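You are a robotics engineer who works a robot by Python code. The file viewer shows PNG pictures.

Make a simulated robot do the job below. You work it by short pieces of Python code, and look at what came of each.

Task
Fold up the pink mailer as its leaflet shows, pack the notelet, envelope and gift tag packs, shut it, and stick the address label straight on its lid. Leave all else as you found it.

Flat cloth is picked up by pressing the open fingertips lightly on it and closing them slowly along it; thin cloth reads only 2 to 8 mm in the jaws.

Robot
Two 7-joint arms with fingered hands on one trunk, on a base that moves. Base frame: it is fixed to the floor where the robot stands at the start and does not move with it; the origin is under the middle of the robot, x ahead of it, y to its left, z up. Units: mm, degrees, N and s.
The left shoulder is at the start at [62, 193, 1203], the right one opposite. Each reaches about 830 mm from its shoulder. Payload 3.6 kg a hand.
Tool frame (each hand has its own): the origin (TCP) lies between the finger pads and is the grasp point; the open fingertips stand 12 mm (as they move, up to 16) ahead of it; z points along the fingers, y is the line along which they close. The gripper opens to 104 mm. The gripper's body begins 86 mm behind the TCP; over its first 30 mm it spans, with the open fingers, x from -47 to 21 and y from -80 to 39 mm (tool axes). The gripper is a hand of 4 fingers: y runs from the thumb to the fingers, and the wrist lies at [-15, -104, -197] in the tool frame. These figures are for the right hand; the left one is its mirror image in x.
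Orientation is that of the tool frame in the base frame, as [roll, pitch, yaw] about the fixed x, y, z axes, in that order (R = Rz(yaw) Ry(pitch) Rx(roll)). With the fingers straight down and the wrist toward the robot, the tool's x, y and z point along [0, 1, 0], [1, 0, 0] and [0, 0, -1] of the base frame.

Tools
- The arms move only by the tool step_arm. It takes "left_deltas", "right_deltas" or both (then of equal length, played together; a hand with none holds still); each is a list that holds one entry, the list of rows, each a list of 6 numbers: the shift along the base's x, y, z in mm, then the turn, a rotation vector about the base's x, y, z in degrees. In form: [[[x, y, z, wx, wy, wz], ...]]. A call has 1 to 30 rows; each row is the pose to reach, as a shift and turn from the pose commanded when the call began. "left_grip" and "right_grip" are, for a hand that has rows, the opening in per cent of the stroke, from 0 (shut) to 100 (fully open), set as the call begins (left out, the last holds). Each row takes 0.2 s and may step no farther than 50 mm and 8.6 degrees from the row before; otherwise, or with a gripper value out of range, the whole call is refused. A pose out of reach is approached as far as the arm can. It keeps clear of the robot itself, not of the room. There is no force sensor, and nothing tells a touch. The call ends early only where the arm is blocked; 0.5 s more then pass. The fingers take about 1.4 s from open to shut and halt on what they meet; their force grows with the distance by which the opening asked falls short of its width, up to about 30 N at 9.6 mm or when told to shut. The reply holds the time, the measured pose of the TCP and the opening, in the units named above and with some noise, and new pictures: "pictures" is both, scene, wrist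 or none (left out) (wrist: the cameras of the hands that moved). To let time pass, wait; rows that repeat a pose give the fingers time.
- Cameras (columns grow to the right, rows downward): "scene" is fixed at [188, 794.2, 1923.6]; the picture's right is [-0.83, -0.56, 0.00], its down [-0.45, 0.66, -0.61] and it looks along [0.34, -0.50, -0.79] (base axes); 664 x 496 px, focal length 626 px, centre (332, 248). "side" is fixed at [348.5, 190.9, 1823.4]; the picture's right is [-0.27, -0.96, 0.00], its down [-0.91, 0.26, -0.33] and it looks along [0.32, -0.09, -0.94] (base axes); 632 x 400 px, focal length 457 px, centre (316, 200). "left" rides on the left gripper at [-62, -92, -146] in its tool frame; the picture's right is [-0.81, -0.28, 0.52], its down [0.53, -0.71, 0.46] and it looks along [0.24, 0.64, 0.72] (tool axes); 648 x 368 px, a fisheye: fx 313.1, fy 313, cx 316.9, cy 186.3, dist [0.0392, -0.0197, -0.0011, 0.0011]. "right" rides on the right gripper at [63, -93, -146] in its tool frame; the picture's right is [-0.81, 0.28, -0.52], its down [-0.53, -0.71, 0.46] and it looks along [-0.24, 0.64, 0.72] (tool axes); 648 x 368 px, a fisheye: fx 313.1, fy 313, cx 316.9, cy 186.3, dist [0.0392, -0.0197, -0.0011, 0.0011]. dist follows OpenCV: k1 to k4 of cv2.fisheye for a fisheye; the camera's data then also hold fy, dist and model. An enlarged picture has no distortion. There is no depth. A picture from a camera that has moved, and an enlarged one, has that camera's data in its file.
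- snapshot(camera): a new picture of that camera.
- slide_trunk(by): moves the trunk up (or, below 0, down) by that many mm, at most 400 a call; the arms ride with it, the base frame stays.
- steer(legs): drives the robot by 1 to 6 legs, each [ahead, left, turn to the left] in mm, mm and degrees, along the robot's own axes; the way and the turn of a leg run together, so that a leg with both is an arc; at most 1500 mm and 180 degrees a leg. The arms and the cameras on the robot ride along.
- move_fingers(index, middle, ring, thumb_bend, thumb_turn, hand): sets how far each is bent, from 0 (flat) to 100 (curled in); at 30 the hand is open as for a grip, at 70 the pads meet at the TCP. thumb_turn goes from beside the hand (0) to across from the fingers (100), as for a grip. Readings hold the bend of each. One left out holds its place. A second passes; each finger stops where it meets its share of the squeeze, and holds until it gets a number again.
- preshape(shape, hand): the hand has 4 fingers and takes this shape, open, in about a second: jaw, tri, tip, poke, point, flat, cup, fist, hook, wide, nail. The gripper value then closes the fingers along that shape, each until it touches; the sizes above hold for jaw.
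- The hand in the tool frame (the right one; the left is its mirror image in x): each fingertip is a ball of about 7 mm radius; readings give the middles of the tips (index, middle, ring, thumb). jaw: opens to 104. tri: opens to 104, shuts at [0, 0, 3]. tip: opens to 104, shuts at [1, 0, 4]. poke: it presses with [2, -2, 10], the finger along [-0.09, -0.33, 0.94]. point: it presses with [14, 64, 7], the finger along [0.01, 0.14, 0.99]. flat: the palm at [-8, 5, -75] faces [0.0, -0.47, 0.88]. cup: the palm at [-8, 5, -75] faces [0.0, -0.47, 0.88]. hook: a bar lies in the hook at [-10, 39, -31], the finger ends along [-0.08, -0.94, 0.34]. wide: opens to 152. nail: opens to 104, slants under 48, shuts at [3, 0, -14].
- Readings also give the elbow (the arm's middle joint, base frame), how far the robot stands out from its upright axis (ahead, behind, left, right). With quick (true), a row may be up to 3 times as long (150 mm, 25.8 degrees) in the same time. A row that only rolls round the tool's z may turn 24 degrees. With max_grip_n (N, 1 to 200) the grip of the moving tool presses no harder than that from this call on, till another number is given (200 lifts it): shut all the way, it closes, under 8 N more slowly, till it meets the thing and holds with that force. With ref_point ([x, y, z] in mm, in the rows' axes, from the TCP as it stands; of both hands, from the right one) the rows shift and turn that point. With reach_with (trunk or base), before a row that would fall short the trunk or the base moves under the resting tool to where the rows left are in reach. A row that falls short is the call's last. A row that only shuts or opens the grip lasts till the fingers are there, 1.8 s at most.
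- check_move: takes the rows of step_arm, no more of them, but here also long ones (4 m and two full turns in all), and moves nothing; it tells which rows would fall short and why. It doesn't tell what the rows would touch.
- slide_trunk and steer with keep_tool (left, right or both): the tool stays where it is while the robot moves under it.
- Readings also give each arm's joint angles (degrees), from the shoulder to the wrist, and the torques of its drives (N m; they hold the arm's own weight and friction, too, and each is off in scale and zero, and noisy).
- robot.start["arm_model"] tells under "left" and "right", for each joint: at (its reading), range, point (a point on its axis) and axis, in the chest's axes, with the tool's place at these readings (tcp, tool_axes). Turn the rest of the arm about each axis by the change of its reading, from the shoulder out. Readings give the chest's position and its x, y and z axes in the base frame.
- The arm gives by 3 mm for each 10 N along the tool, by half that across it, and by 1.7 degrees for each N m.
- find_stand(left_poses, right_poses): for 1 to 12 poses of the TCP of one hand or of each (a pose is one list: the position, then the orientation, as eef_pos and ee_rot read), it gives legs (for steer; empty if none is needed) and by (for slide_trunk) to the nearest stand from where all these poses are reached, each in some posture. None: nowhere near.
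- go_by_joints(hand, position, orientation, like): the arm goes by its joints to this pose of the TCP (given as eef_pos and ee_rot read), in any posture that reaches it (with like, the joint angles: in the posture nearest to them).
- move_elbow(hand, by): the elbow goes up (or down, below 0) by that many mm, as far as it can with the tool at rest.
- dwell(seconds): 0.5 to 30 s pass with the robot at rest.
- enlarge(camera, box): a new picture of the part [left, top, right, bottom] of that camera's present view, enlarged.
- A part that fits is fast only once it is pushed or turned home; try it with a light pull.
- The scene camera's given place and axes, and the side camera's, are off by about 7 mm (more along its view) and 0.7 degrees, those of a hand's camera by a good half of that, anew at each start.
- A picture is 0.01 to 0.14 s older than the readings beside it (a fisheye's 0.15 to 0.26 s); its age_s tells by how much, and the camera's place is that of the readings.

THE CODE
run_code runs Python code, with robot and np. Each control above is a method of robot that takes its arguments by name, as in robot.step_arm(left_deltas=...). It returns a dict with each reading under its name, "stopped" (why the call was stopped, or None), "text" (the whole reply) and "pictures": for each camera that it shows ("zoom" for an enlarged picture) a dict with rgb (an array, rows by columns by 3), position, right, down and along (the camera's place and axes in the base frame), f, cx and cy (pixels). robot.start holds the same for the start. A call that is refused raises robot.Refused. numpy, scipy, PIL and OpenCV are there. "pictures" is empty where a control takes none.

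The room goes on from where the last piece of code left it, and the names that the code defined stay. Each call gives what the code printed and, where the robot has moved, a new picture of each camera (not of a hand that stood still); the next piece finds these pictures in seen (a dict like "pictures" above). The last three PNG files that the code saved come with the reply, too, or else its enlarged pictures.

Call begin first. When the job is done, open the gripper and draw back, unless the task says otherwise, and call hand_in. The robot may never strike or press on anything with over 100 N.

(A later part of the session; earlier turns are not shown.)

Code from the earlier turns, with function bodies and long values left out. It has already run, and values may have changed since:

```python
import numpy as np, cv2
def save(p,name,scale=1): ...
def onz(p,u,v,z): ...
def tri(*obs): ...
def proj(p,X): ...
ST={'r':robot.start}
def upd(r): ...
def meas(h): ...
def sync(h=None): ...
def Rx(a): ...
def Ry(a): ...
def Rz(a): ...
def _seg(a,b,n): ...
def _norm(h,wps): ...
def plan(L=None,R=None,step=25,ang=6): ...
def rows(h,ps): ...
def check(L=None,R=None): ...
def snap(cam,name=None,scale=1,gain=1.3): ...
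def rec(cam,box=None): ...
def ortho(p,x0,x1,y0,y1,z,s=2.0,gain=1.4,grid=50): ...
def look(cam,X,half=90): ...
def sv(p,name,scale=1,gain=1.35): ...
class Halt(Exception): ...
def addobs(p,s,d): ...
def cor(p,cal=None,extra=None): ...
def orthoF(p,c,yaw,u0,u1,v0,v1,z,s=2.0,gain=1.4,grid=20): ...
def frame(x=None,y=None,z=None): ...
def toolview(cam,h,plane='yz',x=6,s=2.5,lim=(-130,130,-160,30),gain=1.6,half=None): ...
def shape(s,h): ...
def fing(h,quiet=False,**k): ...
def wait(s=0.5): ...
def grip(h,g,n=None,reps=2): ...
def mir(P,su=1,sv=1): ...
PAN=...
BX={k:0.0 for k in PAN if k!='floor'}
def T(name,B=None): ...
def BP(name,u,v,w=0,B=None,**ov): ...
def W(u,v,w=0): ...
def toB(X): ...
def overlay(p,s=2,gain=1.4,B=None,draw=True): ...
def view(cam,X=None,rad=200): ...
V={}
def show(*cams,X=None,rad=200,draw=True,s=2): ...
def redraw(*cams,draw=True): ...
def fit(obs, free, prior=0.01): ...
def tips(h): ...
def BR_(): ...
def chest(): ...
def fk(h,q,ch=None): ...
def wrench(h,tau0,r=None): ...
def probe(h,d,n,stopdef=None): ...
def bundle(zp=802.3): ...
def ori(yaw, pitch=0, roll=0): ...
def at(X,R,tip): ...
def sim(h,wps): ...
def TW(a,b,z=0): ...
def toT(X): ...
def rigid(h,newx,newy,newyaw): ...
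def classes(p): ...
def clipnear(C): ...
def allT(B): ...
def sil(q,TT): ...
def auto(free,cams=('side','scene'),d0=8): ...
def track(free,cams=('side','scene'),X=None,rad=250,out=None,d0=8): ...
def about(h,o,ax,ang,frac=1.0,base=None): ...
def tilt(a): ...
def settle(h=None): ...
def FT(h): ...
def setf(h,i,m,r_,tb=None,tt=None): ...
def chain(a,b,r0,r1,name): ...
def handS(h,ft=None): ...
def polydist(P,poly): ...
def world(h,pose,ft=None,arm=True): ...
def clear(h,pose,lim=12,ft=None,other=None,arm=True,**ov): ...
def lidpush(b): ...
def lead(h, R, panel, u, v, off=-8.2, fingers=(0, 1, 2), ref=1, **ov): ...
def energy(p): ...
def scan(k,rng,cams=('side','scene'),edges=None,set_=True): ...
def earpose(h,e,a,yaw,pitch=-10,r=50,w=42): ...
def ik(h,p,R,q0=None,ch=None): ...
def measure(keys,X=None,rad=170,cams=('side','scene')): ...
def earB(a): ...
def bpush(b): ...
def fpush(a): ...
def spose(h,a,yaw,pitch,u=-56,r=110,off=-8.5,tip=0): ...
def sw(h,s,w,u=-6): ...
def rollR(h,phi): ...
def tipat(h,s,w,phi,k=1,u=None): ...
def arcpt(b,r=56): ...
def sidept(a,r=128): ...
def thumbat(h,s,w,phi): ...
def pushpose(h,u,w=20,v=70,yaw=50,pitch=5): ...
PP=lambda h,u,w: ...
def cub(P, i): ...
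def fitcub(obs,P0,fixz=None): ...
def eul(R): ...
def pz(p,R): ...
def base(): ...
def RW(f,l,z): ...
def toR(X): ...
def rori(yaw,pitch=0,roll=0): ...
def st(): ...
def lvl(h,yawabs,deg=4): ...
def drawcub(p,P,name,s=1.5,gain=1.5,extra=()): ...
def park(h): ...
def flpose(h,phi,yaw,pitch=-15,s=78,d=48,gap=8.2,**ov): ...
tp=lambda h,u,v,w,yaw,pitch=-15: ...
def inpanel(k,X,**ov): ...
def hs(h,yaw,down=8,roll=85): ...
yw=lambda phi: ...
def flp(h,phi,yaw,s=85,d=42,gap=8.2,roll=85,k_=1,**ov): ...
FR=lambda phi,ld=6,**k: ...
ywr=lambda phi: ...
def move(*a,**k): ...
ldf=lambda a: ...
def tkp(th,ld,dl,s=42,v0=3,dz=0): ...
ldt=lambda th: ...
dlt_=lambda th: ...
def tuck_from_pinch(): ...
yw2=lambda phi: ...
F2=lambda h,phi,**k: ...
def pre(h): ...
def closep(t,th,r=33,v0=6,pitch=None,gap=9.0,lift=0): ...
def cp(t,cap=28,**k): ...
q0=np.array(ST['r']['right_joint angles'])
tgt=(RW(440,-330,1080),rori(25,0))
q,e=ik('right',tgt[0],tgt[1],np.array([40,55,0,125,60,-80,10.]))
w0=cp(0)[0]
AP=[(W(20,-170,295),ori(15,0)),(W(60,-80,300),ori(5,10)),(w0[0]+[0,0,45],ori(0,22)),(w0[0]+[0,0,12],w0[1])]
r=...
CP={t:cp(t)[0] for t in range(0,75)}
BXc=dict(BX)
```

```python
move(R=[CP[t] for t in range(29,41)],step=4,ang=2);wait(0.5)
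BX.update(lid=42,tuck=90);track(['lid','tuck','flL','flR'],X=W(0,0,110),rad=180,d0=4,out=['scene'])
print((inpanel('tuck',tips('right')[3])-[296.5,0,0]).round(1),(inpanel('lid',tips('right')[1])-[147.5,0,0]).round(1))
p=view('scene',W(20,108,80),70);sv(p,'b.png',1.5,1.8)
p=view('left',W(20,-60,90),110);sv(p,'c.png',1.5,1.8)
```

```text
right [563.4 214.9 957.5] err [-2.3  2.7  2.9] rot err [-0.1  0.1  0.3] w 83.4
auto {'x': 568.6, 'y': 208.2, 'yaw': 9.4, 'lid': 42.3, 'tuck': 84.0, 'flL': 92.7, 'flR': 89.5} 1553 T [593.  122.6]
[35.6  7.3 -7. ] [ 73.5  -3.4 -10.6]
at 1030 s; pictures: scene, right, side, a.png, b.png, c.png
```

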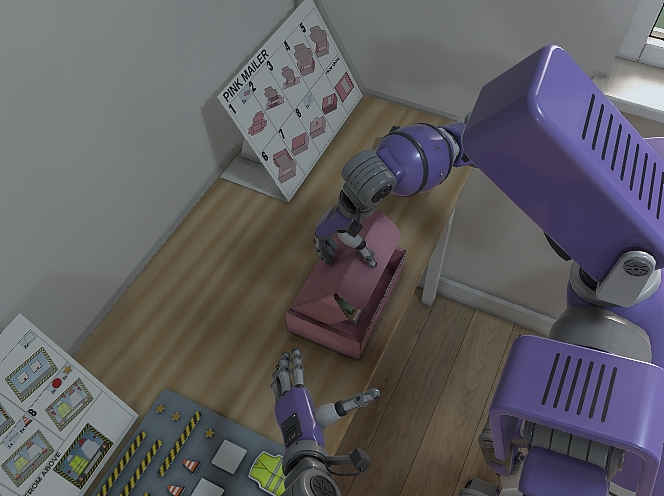

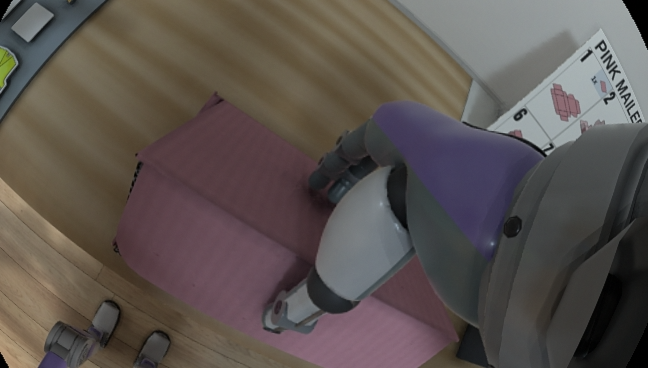

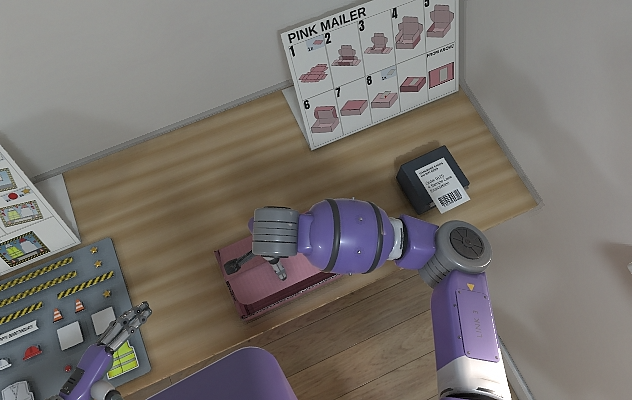

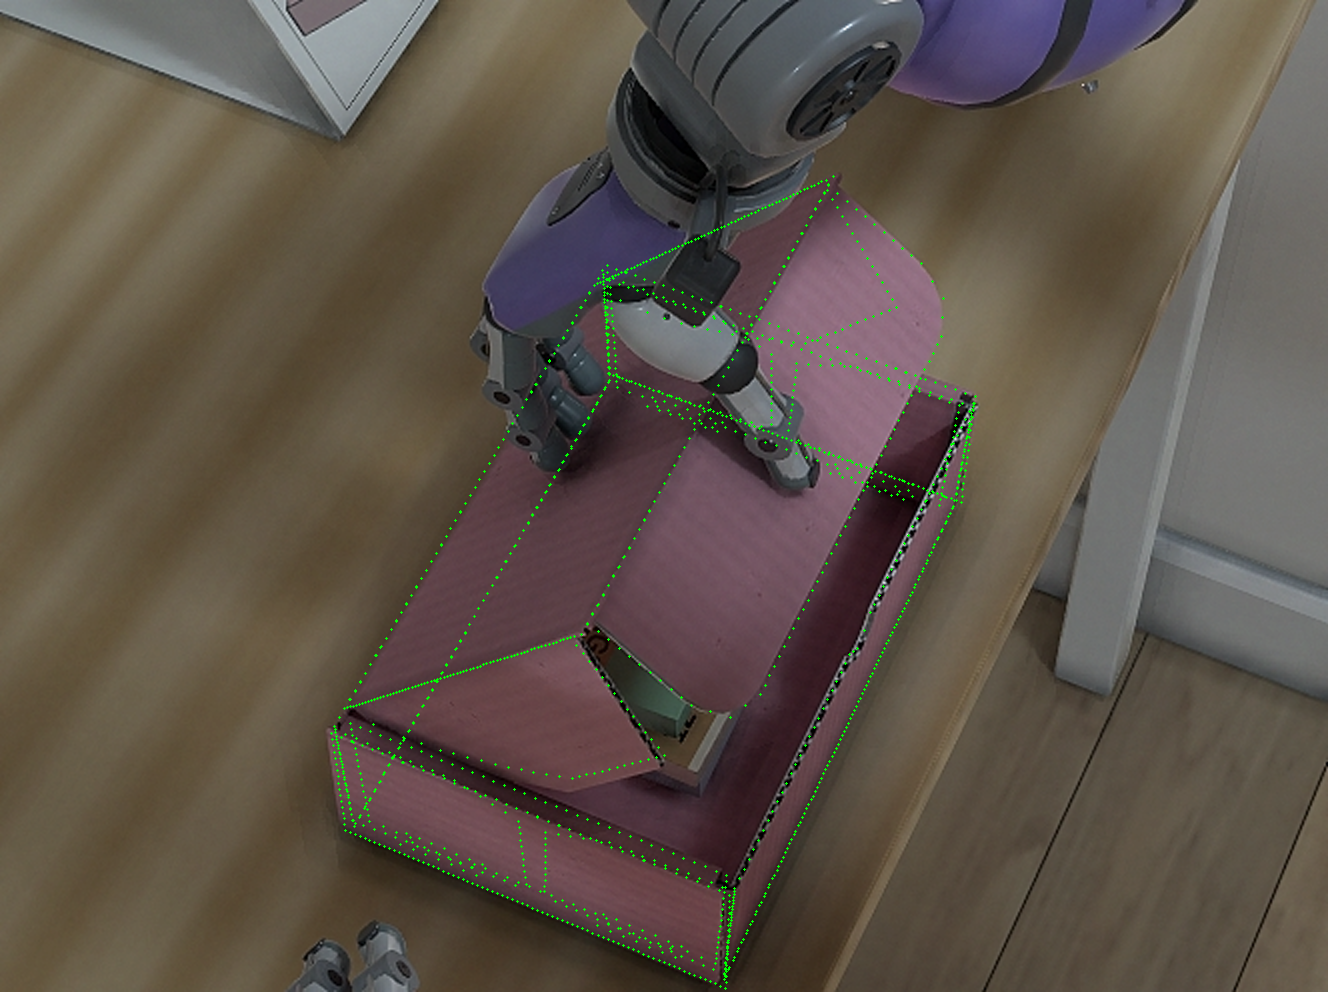

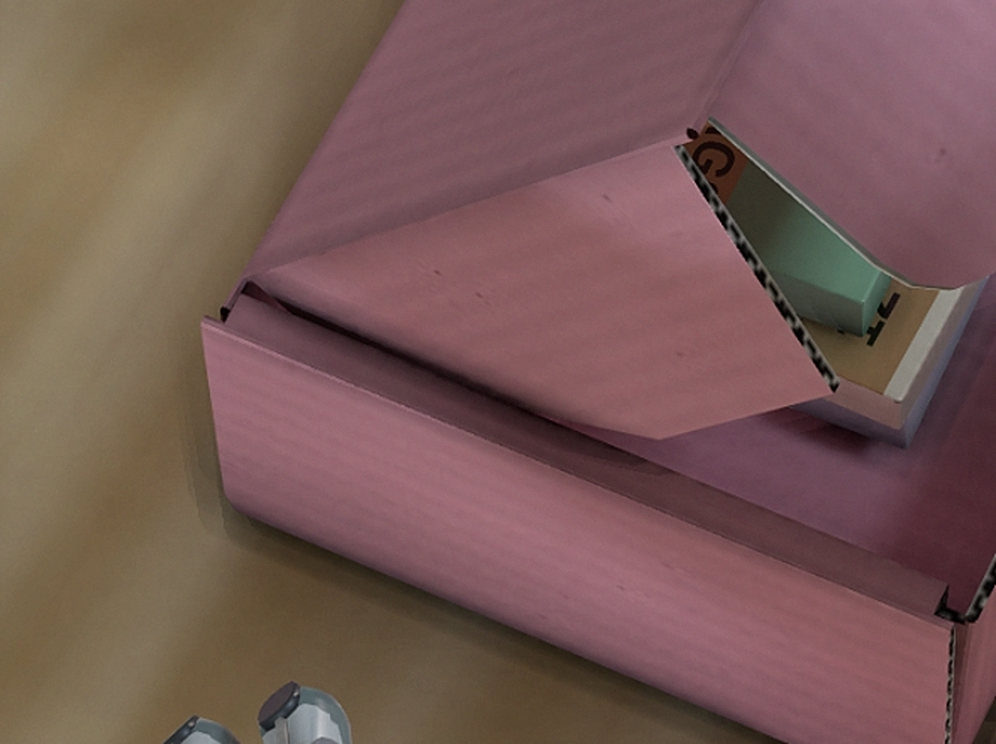

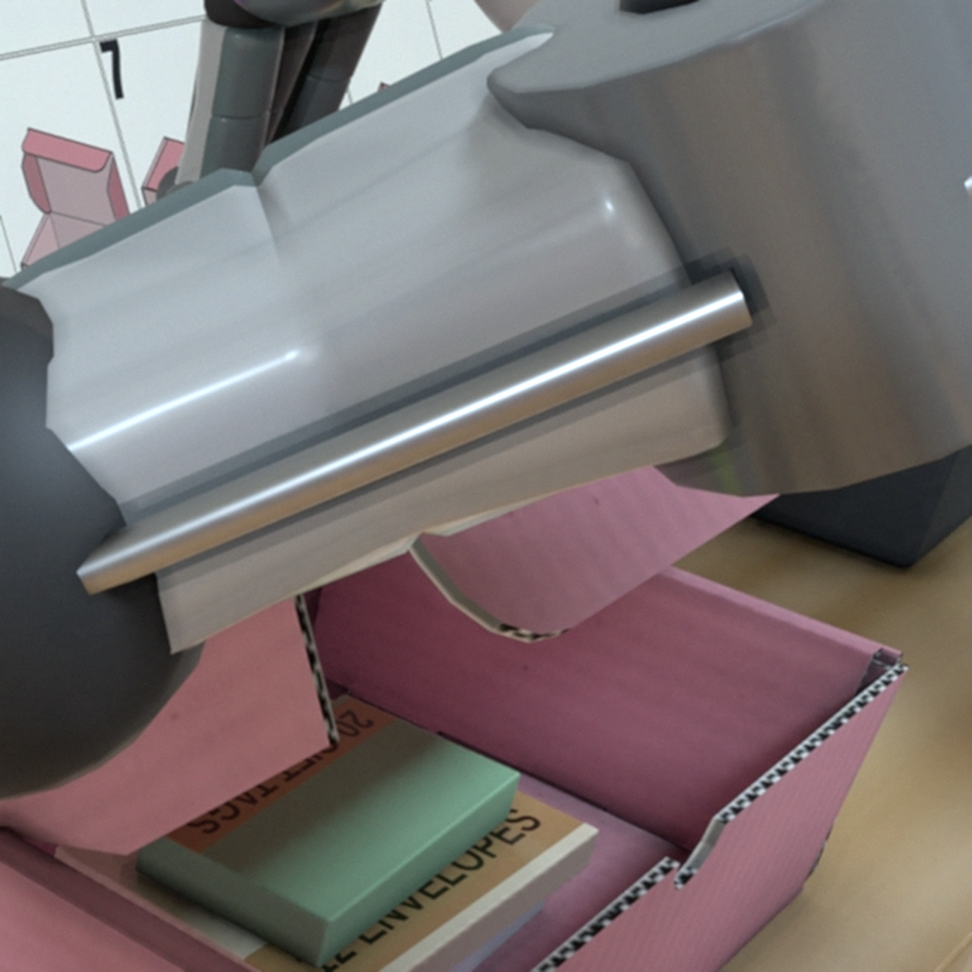

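```python
shape('jaw','left');grip('left',30,200,3)
LV=[(W(-70,260,150),ori(-25,-25)),(W(-30,200,95),ori(-8,-38))]
for w in LV: clear('left',w,lim=25,other=meas('right'))
sim('left',LV)
move(L=LV,step=20,ang=6);wait(0.6)
p=view('left',W(20,108,80),60);sv(p,'a.png',1.5,2.0)
p=view('left',W(20,-108,70),80);sv(p,'b.png',1.5,2.2)
```

```text
jaw [30.0, 30.0, 30.0, 23.0, 94.0] [[-5.5, 58.9, 2.6], [10.8, 59.0, 4.6], [28.0, 58.8, 0.4], [-4.7, -60.8, 1.2]] 98.5
left w 30.2 [58.0, 58.0, 58.0, 59.0, 100.0] [[-7.0, 23.0, 4.5], [10.8, 23.4, 5.0], [28.1, 23.4, -0.2], [-0.6, -22.7, 3.2]] 
IK 6 
free
[ 11.  14.  13. 144.  41. -72. -15.] 6.0 elbow [ 60.9 499.8 913.4] wrist [ 294.4  522.4 1083. ]
[ -0. -14.  -2. 133.  11. -37. -25.] 0.0 elbow [ 29.7 336.7 924. ] wrist [302.3 410.7 987.6]
left [456.3 456.8 951.9] err [-50.   56.2  55.4] rot err [ -1.9  14.5 -19.1] w 31.1
SHORT: ['left hand out of reach, approached as far as the arm can: row 7 (row 7: joint 4 at its end (1 is at the shoulder); short by 3.0 mm and 4.0 degrees)']
Traceback (most recent call last):
  File "code163", line 6, in <module>
    move(L=LV,step=20,ang=6);wait(0.6)
    ~~~~^^^^^^^^^^^^^^^^^^^^
  File "code139", line 5, in move
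    print('SHORT:',[l for l in t.split('\n') if 'short' in l.lower()]);sync();raise Halt()
                                                                              ^^^^^^^^^^^^
Halt
at 1036 s; pictures: scene, left, side
```

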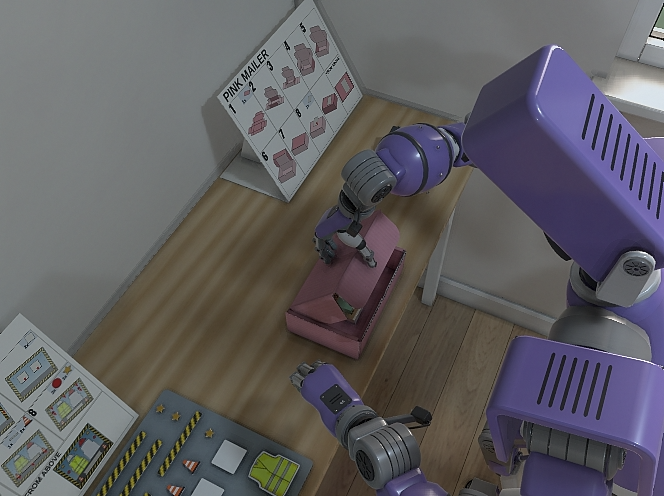

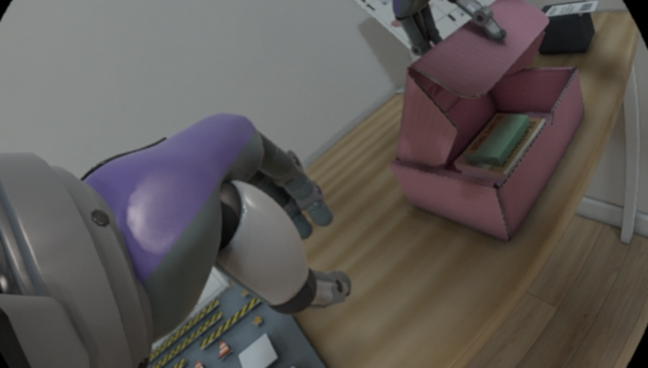

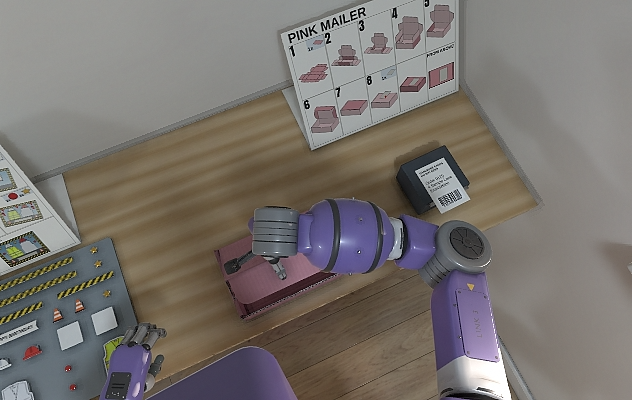

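```python
LV=[(W(-40,240,115),ori(-25,-27)),(W(-10,200,90),ori(-10,-36))]
for w in LV: clear('left',w,lim=25,other=meas('right'))
r=check(L=LV)
move(L=LV,step=20,ang=6);wait(0.6)
p=view('left',W(20,108,80),60);sv(p,'a.png',1.5,2.0)
p=view('left',W(20,-108,70),80);sv(p,'b.png',1.5,2.2)
```

```text
free
free
every row is in reach
left fingertips at the last pose, as now bent (base frame): [[547.0, 397.0, 902.0], [547.0, 414.0, 902.0], [544.0, 432.0, 906.0], [509.0, 404.0, 876.0]]
left [526.3 402.5 891.5] err [ 0.3 -1.4  0. ] rot err [-0.  -0.3  0.4] w 31.1
at 1038 s; pictures: scene, left, side, a.png, b.png
```

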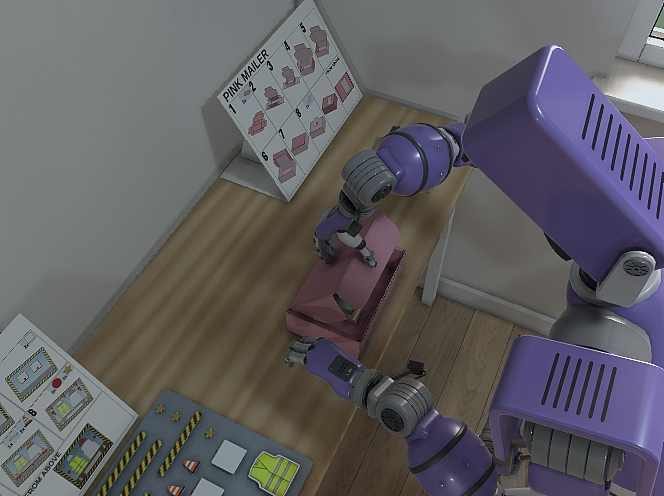

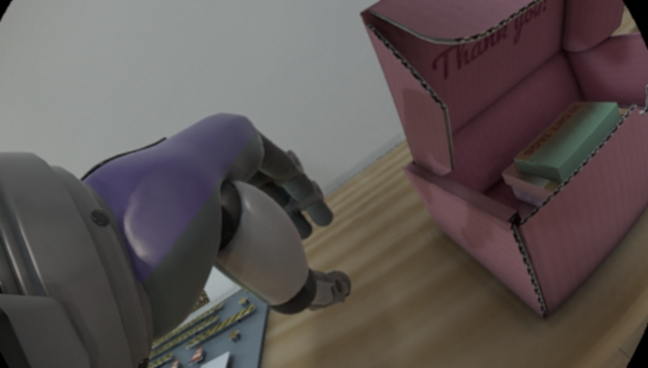

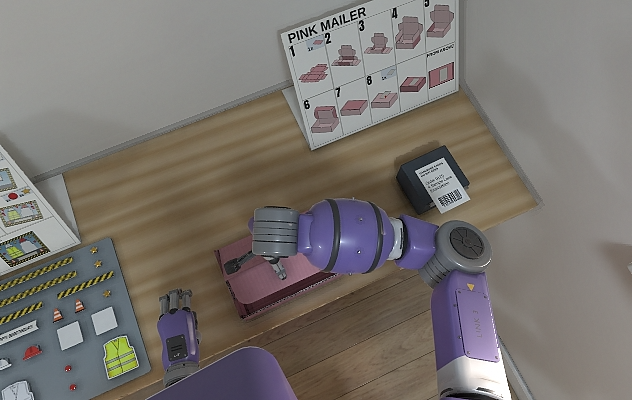

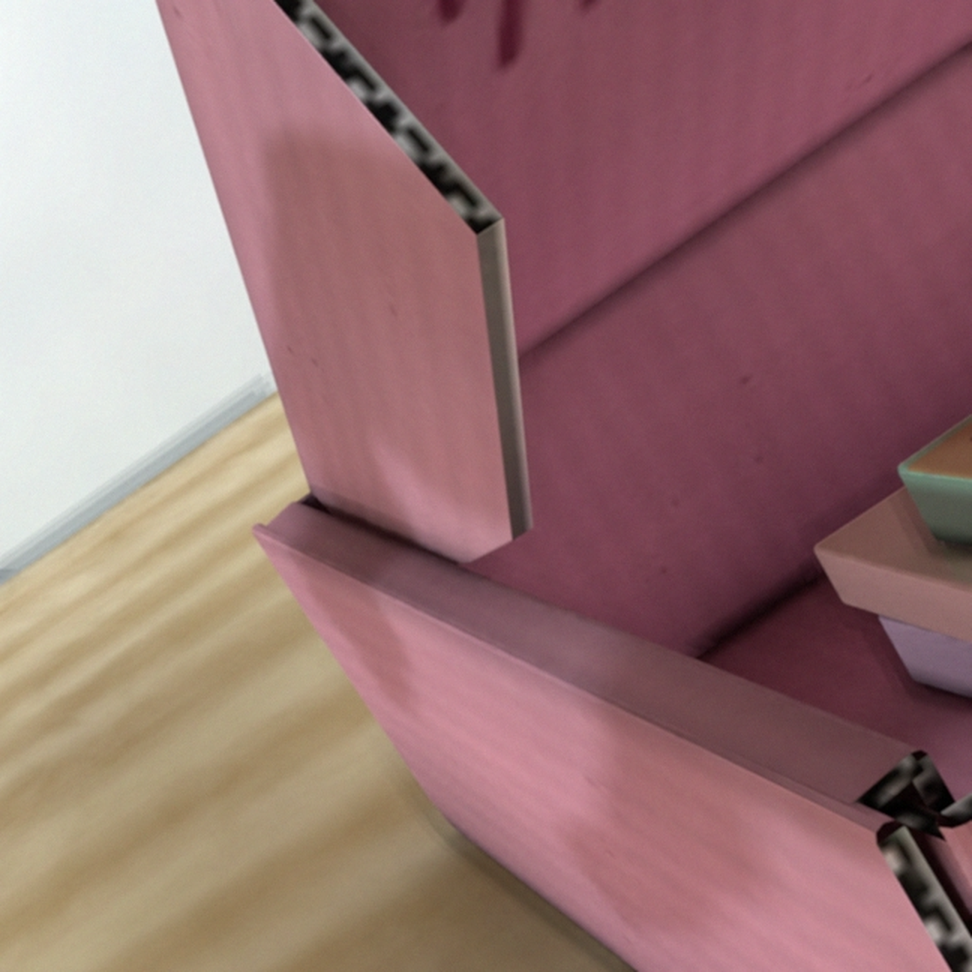

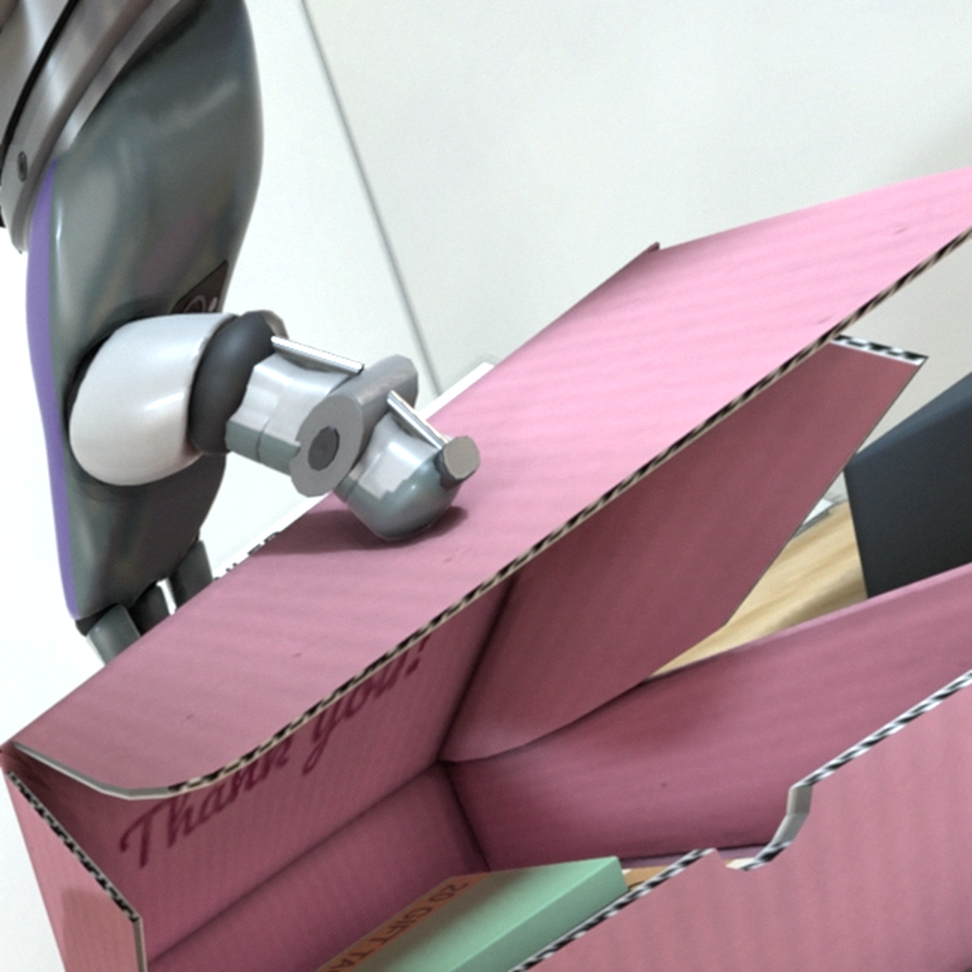

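```python
import inspect
print(BX); print(BXc); st()
```

```text
{'F': 88.0, 'B': 87.96825884781337, 'lid': 42.32410596950377, 'tuck': 83.98953132197178, 'eFL': 90, 'eBL': 90, 'flL': 92.71312865332575, 'SL': 90, 'brL': 90, 'inL': 90, 'eFR': 90, 'eBR': 90, 'flR': 89.52106651506259, 'SR': 90, 'brR': 90, 'inR': 90, 'x': 568.5777689699507, 'y': 208.23293607272132, 'yaw': 9.399810353409146, 'z': 801.5, 'pitch': 0.0, 'roll': 0.0}
{'F': 88.0, 'B': 87.96825884781337, 'lid': 2.838451715504536, 'tuck': 64.16605413649367, 'eFL': 90, 'eBL': 90, 'flL': 85.01812530697522, 'SL': 90, 'brL': 90, 'inL': 90, 'eFR': 90, 'eBR': 90, 'flR': 87.90640981861698, 'SR': 90, 'brR': 90, 'inR': 90, 'x': 569.3595454663312, 'y': 206.90949462196954, 'yaw': 9.134897346024204, 'z': 801.5, 'pitch': 0.0, 'roll': 0.0}
base T [115. 214.] [82.8, 228.5, 8.0] chest [  42.   -3. 1221.] pitch 24.1 out [555.0, 260.0, 314.0, 413.0] travel [-443.0, 93.0] 
   left tcp T [580. 322. 892.] elbow T [125. 463. 909.]
   right tcp T [590. 128. 957.] elbow T [ 433. -131. 1107.]
at 1038 s; pictures: none, as the robot has not moved
```

```python
show('left','side','scene',X=W(-40,40,100),rad=150)
for t in range(40,75,2):
    print(t, np.round(toB(CP[t][0]),1) if isinstance(CP[t],tuple) and len(CP[t])==2 else CP[t])
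print(FT('right'))
```

```text
40 [ -2.2   4.4 153.1]
42 [ -4.5   4.4 149.6]
44 [ -6.6   4.4 146. ]
46 [ -8.6   4.4 142.3]
48 [-10.4   4.4 138.6]
50 [-12.1   4.4 134.8]
52 [-13.7   4.4 131.2]
54 [-15.3   4.4 127.6]
56 [-16.6   4.4 123.9]
58 [-17.9   4.5 120.2]
60 [-19.5   4.5 116.8]
62 [-21.    4.5 113.3]
64 [-22.4   4.5 109.8]
66 [-23.7   4.5 106.2]
68 [-25.2   4.5 102.7]
70 [-26.6   4.5  99.2]
72 [-27.8   4.5  95.6]
74 [-28.8   4.5  91.9]
[[  6.5  47.6   4. ]
 [-10.8  48.2   4.4]
 [-27.8  48.1   2.2]
 [  0.1 -49.1   2.5]]
at 1038 s; pictures: a.png, b.png, c.png
```

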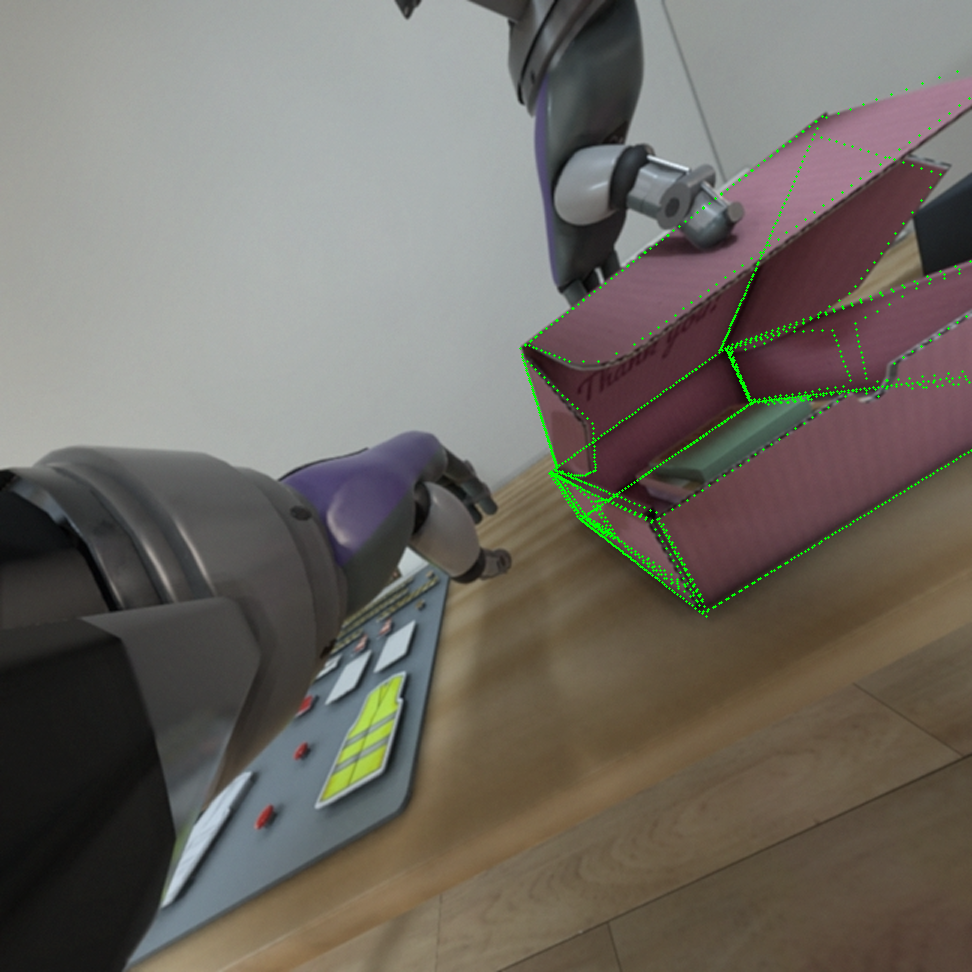

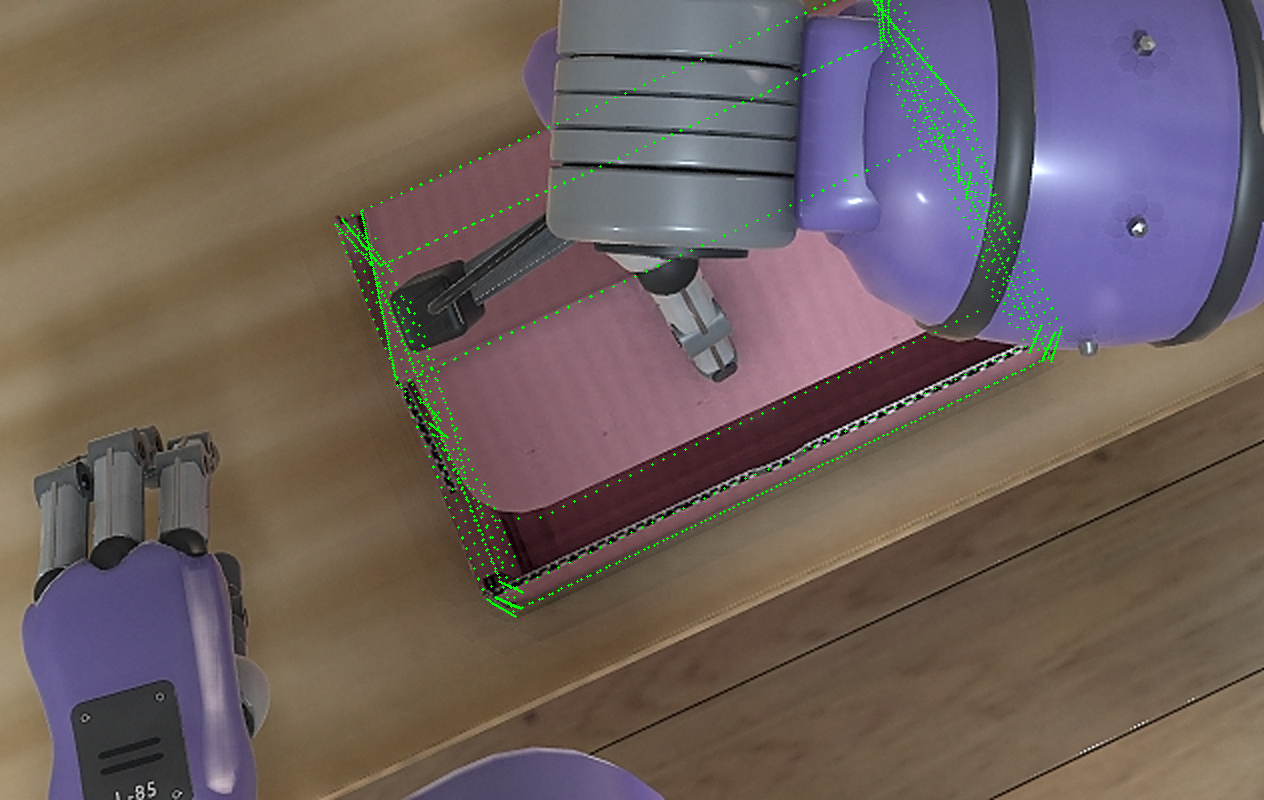

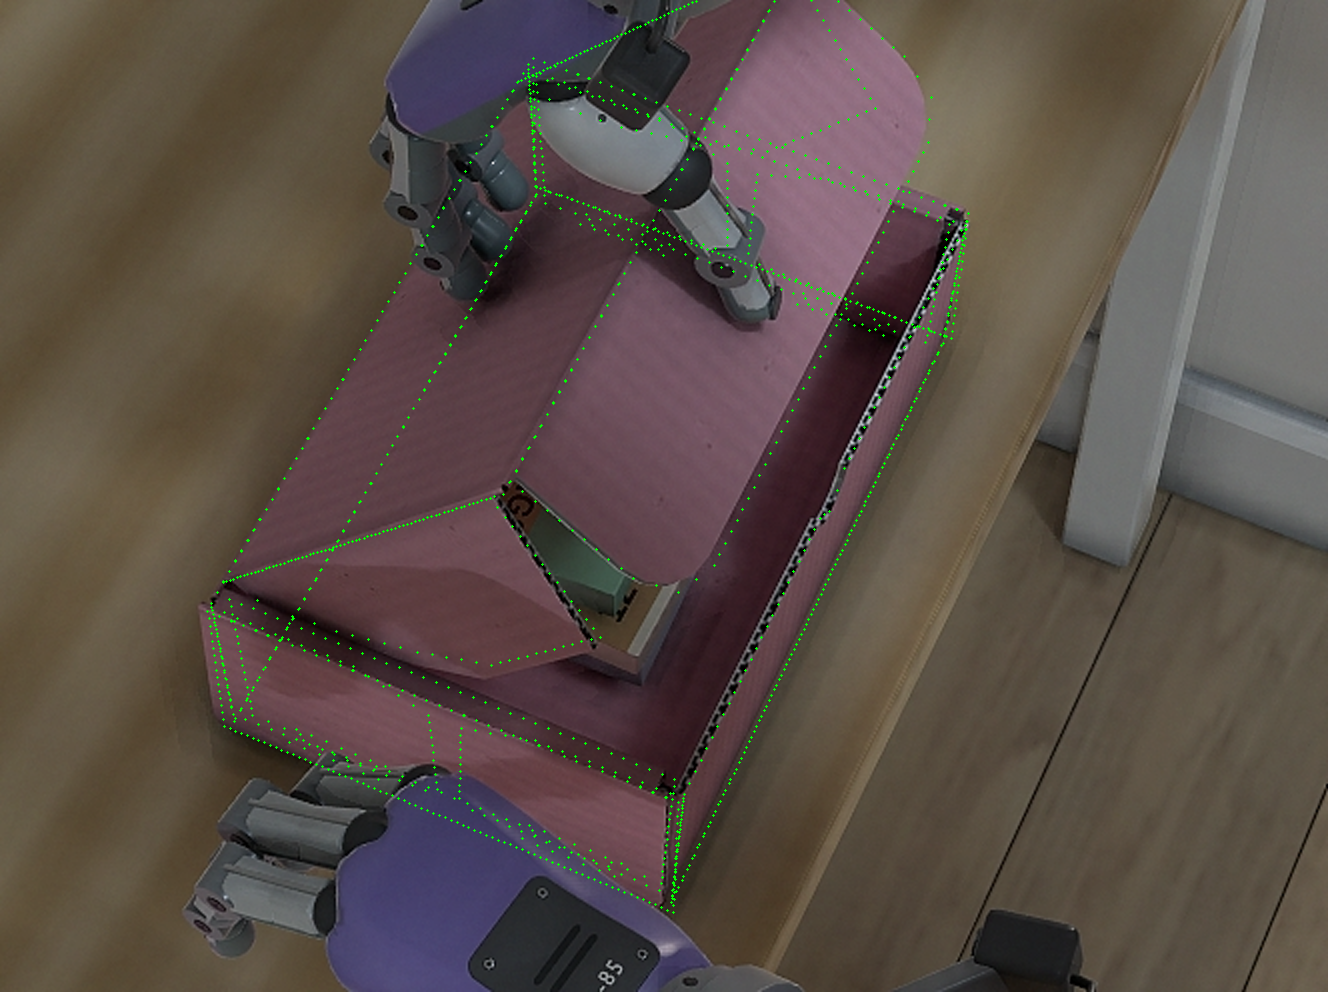

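```python
move(R=[CP[t] for t in range(42,51,2)],step=4,ang=2)
wait(0.6)
track(['lid','tuck','flL','flR'],X=W(-20,0,100),rad=170,d0=4)
V['left']=view('left',W(-40,40,90),110);save(overlay(V['left'],1.5),'c.png')
print(tips('right'))
```

```text
right [558.  208.8 935.9] err [ 2.  -1.8 -0.4] rot err [ 0.  -0.  -0.1] w 80.6
auto {'x': 577.1, 'y': 207.9, 'yaw': 9.5, 'lid': 53.2, 'tuck': 84.2, 'flL': 92.9, 'flR': 91.6} 1414 T [601.3 121.1]
[[601.3 222.1 922.7]
 [604.8 205.4 922.8]
 [603.  187.8 926.8]
 [509.3 201.5 943.6]]
at 1041 s; pictures: scene, right, side, a.png, b.png, c.png
```

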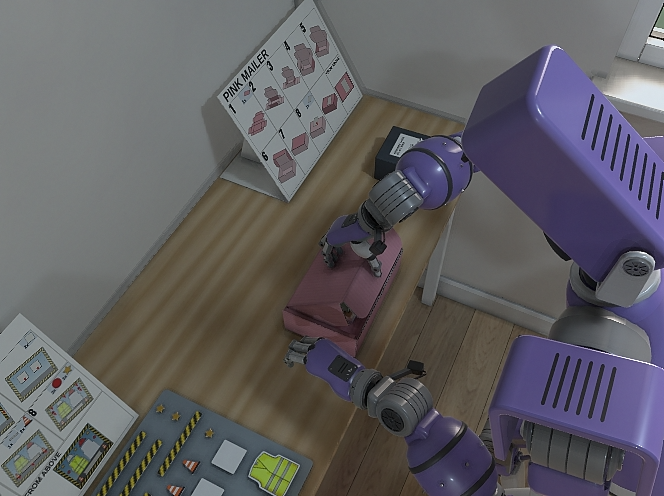

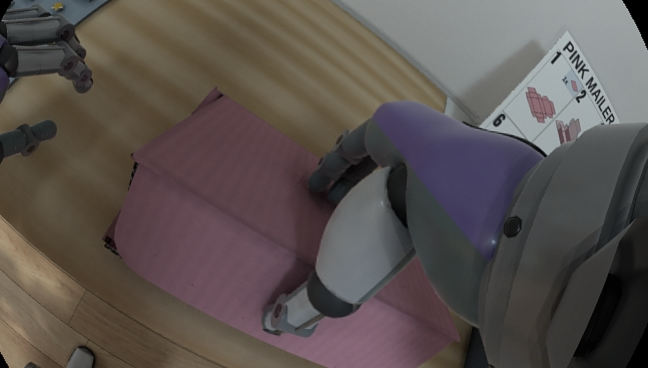

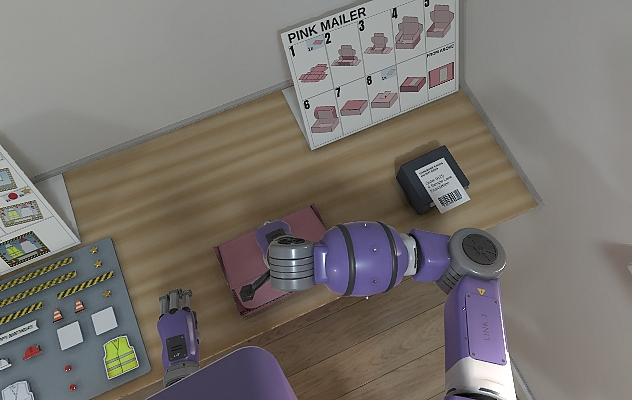

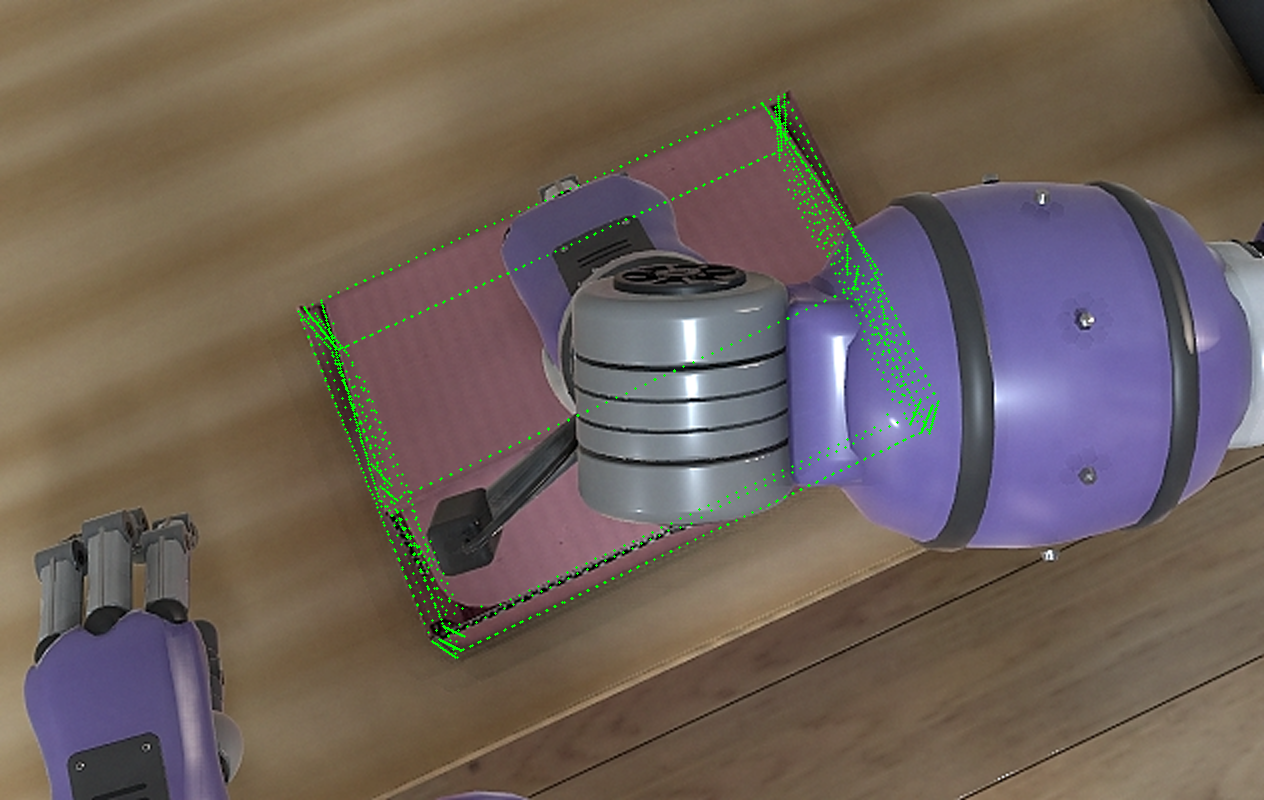

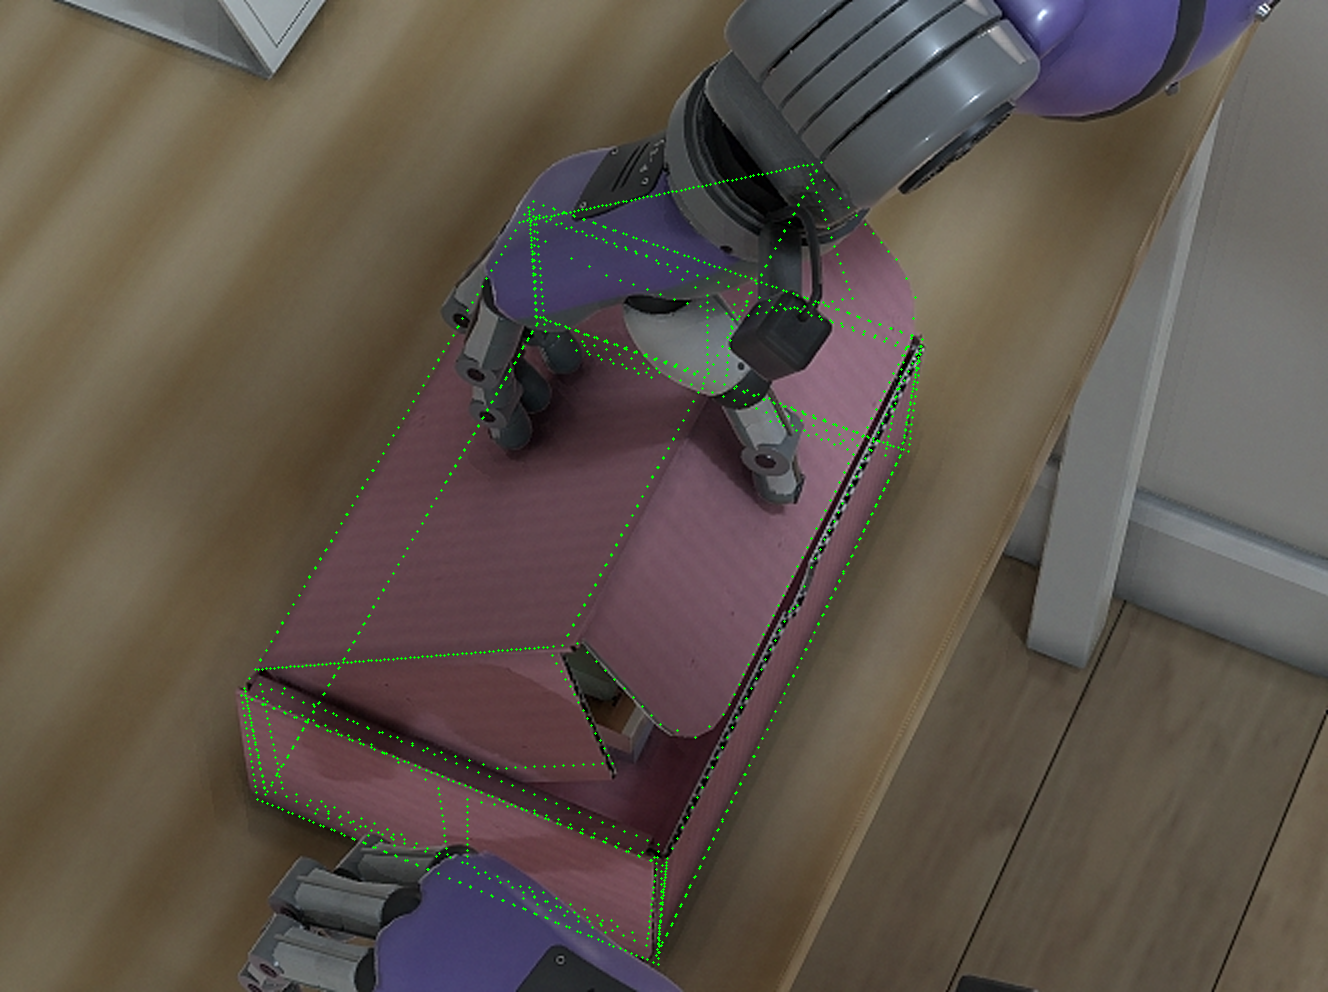

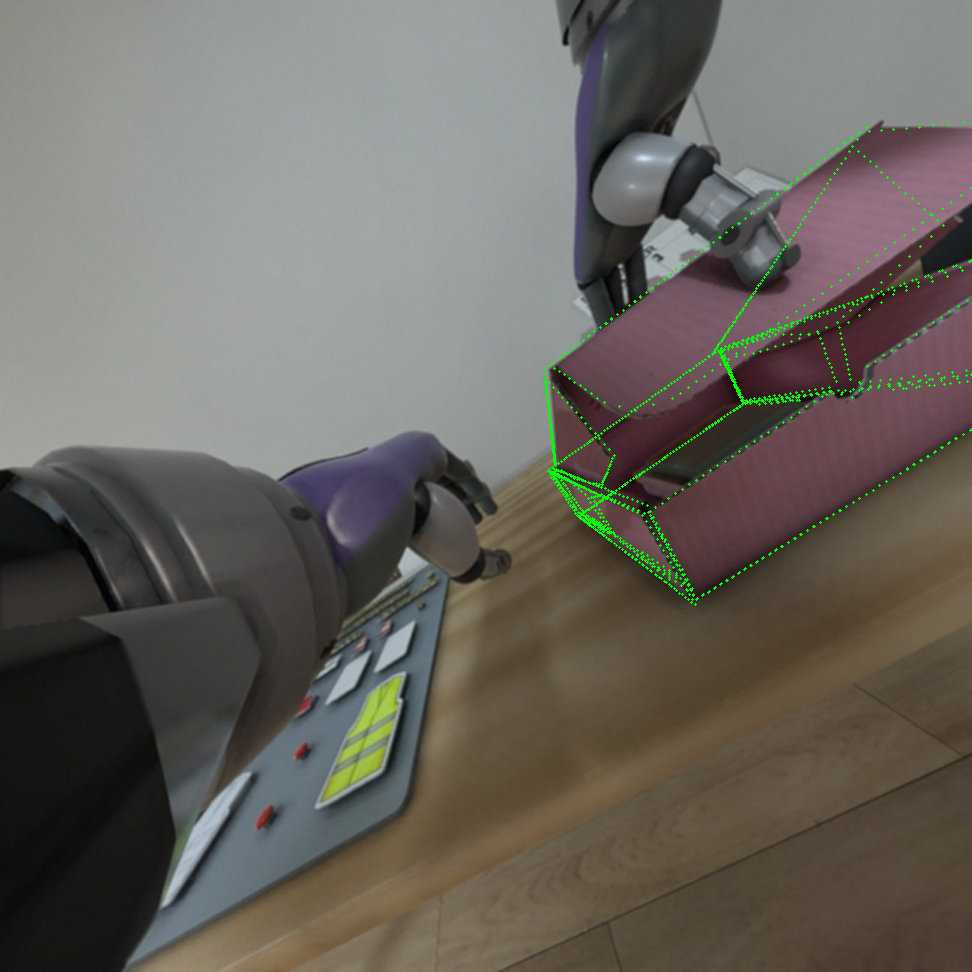

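```python
def rep():
    tt=tips('right')
    for n,t in zip(['idx','mid','ring'],tt[:3]): print(n,inpanel('lid',t),toB(t))
    print('thumb',inpanel('tuck',tt[3]),toB(tt[3]))
    print('tuck tip',toB(BP('tuck',362,0,0)),'crease',toB(BP('tuck',296.5,0,0)),'hinge',toB(BP('lid',147.5,0,0)),'Ftop',toB(BP('F',-147.5,0,0)))
    print({k:v for k,v in ST['r'].items() if 'right' in k and ('bend' in k or 'fing' in k or 'width' in k)})
rep()
print(PAN['flL'][3]);print(PAN['tuck'][3])
```

```text
idx [219.4  10.   -5.9] [ 26.2  10.  121.2]
mid [218.9  -7.1  -6.5] [ 27.   -7.1 121.3]
ring [225.1 -24.2  -6.6] [ 22.2 -24.2 125.3]
thumb [334.1   4.9  -5.6] [-67.9   4.9 142.1]
tuck tip [-83.6  -0.  118.3] crease [-37.5  -0.  164.9] hinge [78.5 -0.  71.5] Ftop [-78.5   0.   71.5]
{'right_width': 79.3, 'right_bend': [39.0, 39.0, 43.0, 40.0, 98.0], 'right_fingertips': [[6.4, 46.7, 4.5], [-10.7, 47.5, 4.2], [-27.8, 42.2, 1.2], [0.6, -49.7, 1.9]]}
[(149.5, 107), (152, 118), (158, 128), (168, 139), (190, 156), (213, 169), (267.5, 169), (290, 107)]
[(296.5, 102.5), (342, 102.5), (356, 97), (362, 83), (362, -83), (356, -97), (342, -102.5), (296.5, -102.5)]
at 1041 s; pictures: none, as the robot has not moved
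```

```python
print(FT('left'))
ftL=np.array([[-6,59,3],[11,59,4],[28,60,0],[0,-60,2.]])
for yaw,pit,rol in [(-90,0,0),(-90,-15,0),(-87,-15,10),(-87,-15,-10),(-80,-20,0),(-70,-20,0),(-60,-20,0)]:
    R=ori(yaw,pit,rol);P=at(W(88,0,45),R,ftL[0])
    print((yaw,pit,rol),'tips',[np.round(toB(P[0]+R.apply(t))).tolist() for t in ftL])
    clear('left',P,ft=ftL,other=meas('right'),lim=15)
```

```text
[[ -7.   23.    4.5]
 [ 10.8  23.4   5. ]
 [ 28.1  23.4  -0.2]
 [ -0.6 -22.7   3.2]]
(-90, 0, 0) tips [[88.0, 0.0, 45.0], [105.0, 0.0, 44.0], [122.0, -1.0, 48.0], [94.0, 119.0, 46.0]]
B:index2 0 | lid:index2 0 | B:index3 1 | B:thumb2 4 | lid:thumb2 4 | eBL:thumb2 4 | B:thumb3 4 | eBL:thumb3 5 | flL:thumb2 5
(-90, -15, 0) tips [[88.0, 0.0, 45.0], [105.0, -0.0, 44.0], [122.0, -0.0, 48.0], [94.0, 115.0, 15.0]]
B:thumb1 -3 | eBL:thumb1 -2 | lid:thumb1 -2 | SL:thumb1 -1 | flL:thumb1 -1 | B:thumb2 -0 | B:index2 0 | lid:index2 0 | eBL:thumb2 1
(-87, -15, 10) tips [[88.0, 0.0, 45.0], [105.0, 1.0, 47.0], [121.0, 3.0, 54.0], [88.0, 116.0, 16.0]]
inL:thumb1 -13 | brL:thumb1 -12 | flL:thumb1 -10 | lid:thumb1 -10 | inL:thumb2 -10 | brL:thumb2 -10 | B:thumb2 -9 | eBL:thumb1 -9 | B:thumb1 -8
(-87, -15, -10) tips [[88.0, -0.0, 45.0], [105.0, -0.0, 41.0], [122.0, 0.0, 42.0], [88.0, 115.0, 14.0]]
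B:thumb1 0 | eBL:thumb1 1 | lid:thumb1 1 | SL:thumb3 2 | SL:thumb1 2 | B:index3 2 | flL:thumb1 3 | B:thumb3 3 | eBL:thumb3 3
(-80, -20, 0) tips [[88.0, 0.0, 45.0], [105.0, 3.0, 44.0], [121.0, 6.0, 48.0], [74.0, 112.0, 5.0]]
inL:thumb1 -13 | brL:thumb1 -12 | eBL:thumb1 -11 | inL:thumb2 -10 | inL:thumb3 -9 | flL:thumb1 -9 | lid:thumb1 -8 | SL:thumb1 -8 | eBL:thumb2 -7
(-70, -20, 0) tips [[88.0, 0.0, 45.0], [104.0, 5.0, 44.0], [120.0, 12.0, 48.0], [55.0, 107.0, 5.0]]
flL:thumb1 -14 | lid:thumb1 -13 | brL:thumb1 -9 | flL:thumb2 -9 | inL:thumb1 -9 | B:index2 -8 | lid:index2 -8 | inL:thumb2 -6 | lid:index1 -6
(-60, -20, 0) tips [[88.0, 0.0, 45.0], [103.0, 8.0, 44.0], [117.0, 17.0, 48.0], [37.0, 100.0, 5.0]]
flL:palm -18 | lid:palm -18 | lid:thumb1 -10 | lid:index1 -8 | lid:index2 -8 | B:index2 -8 | flL:thumb1 -7 | flL:thumb2 -4 | floor:thumb3 -4
at 1041 s; pictures: none, as the robot has not moved
```

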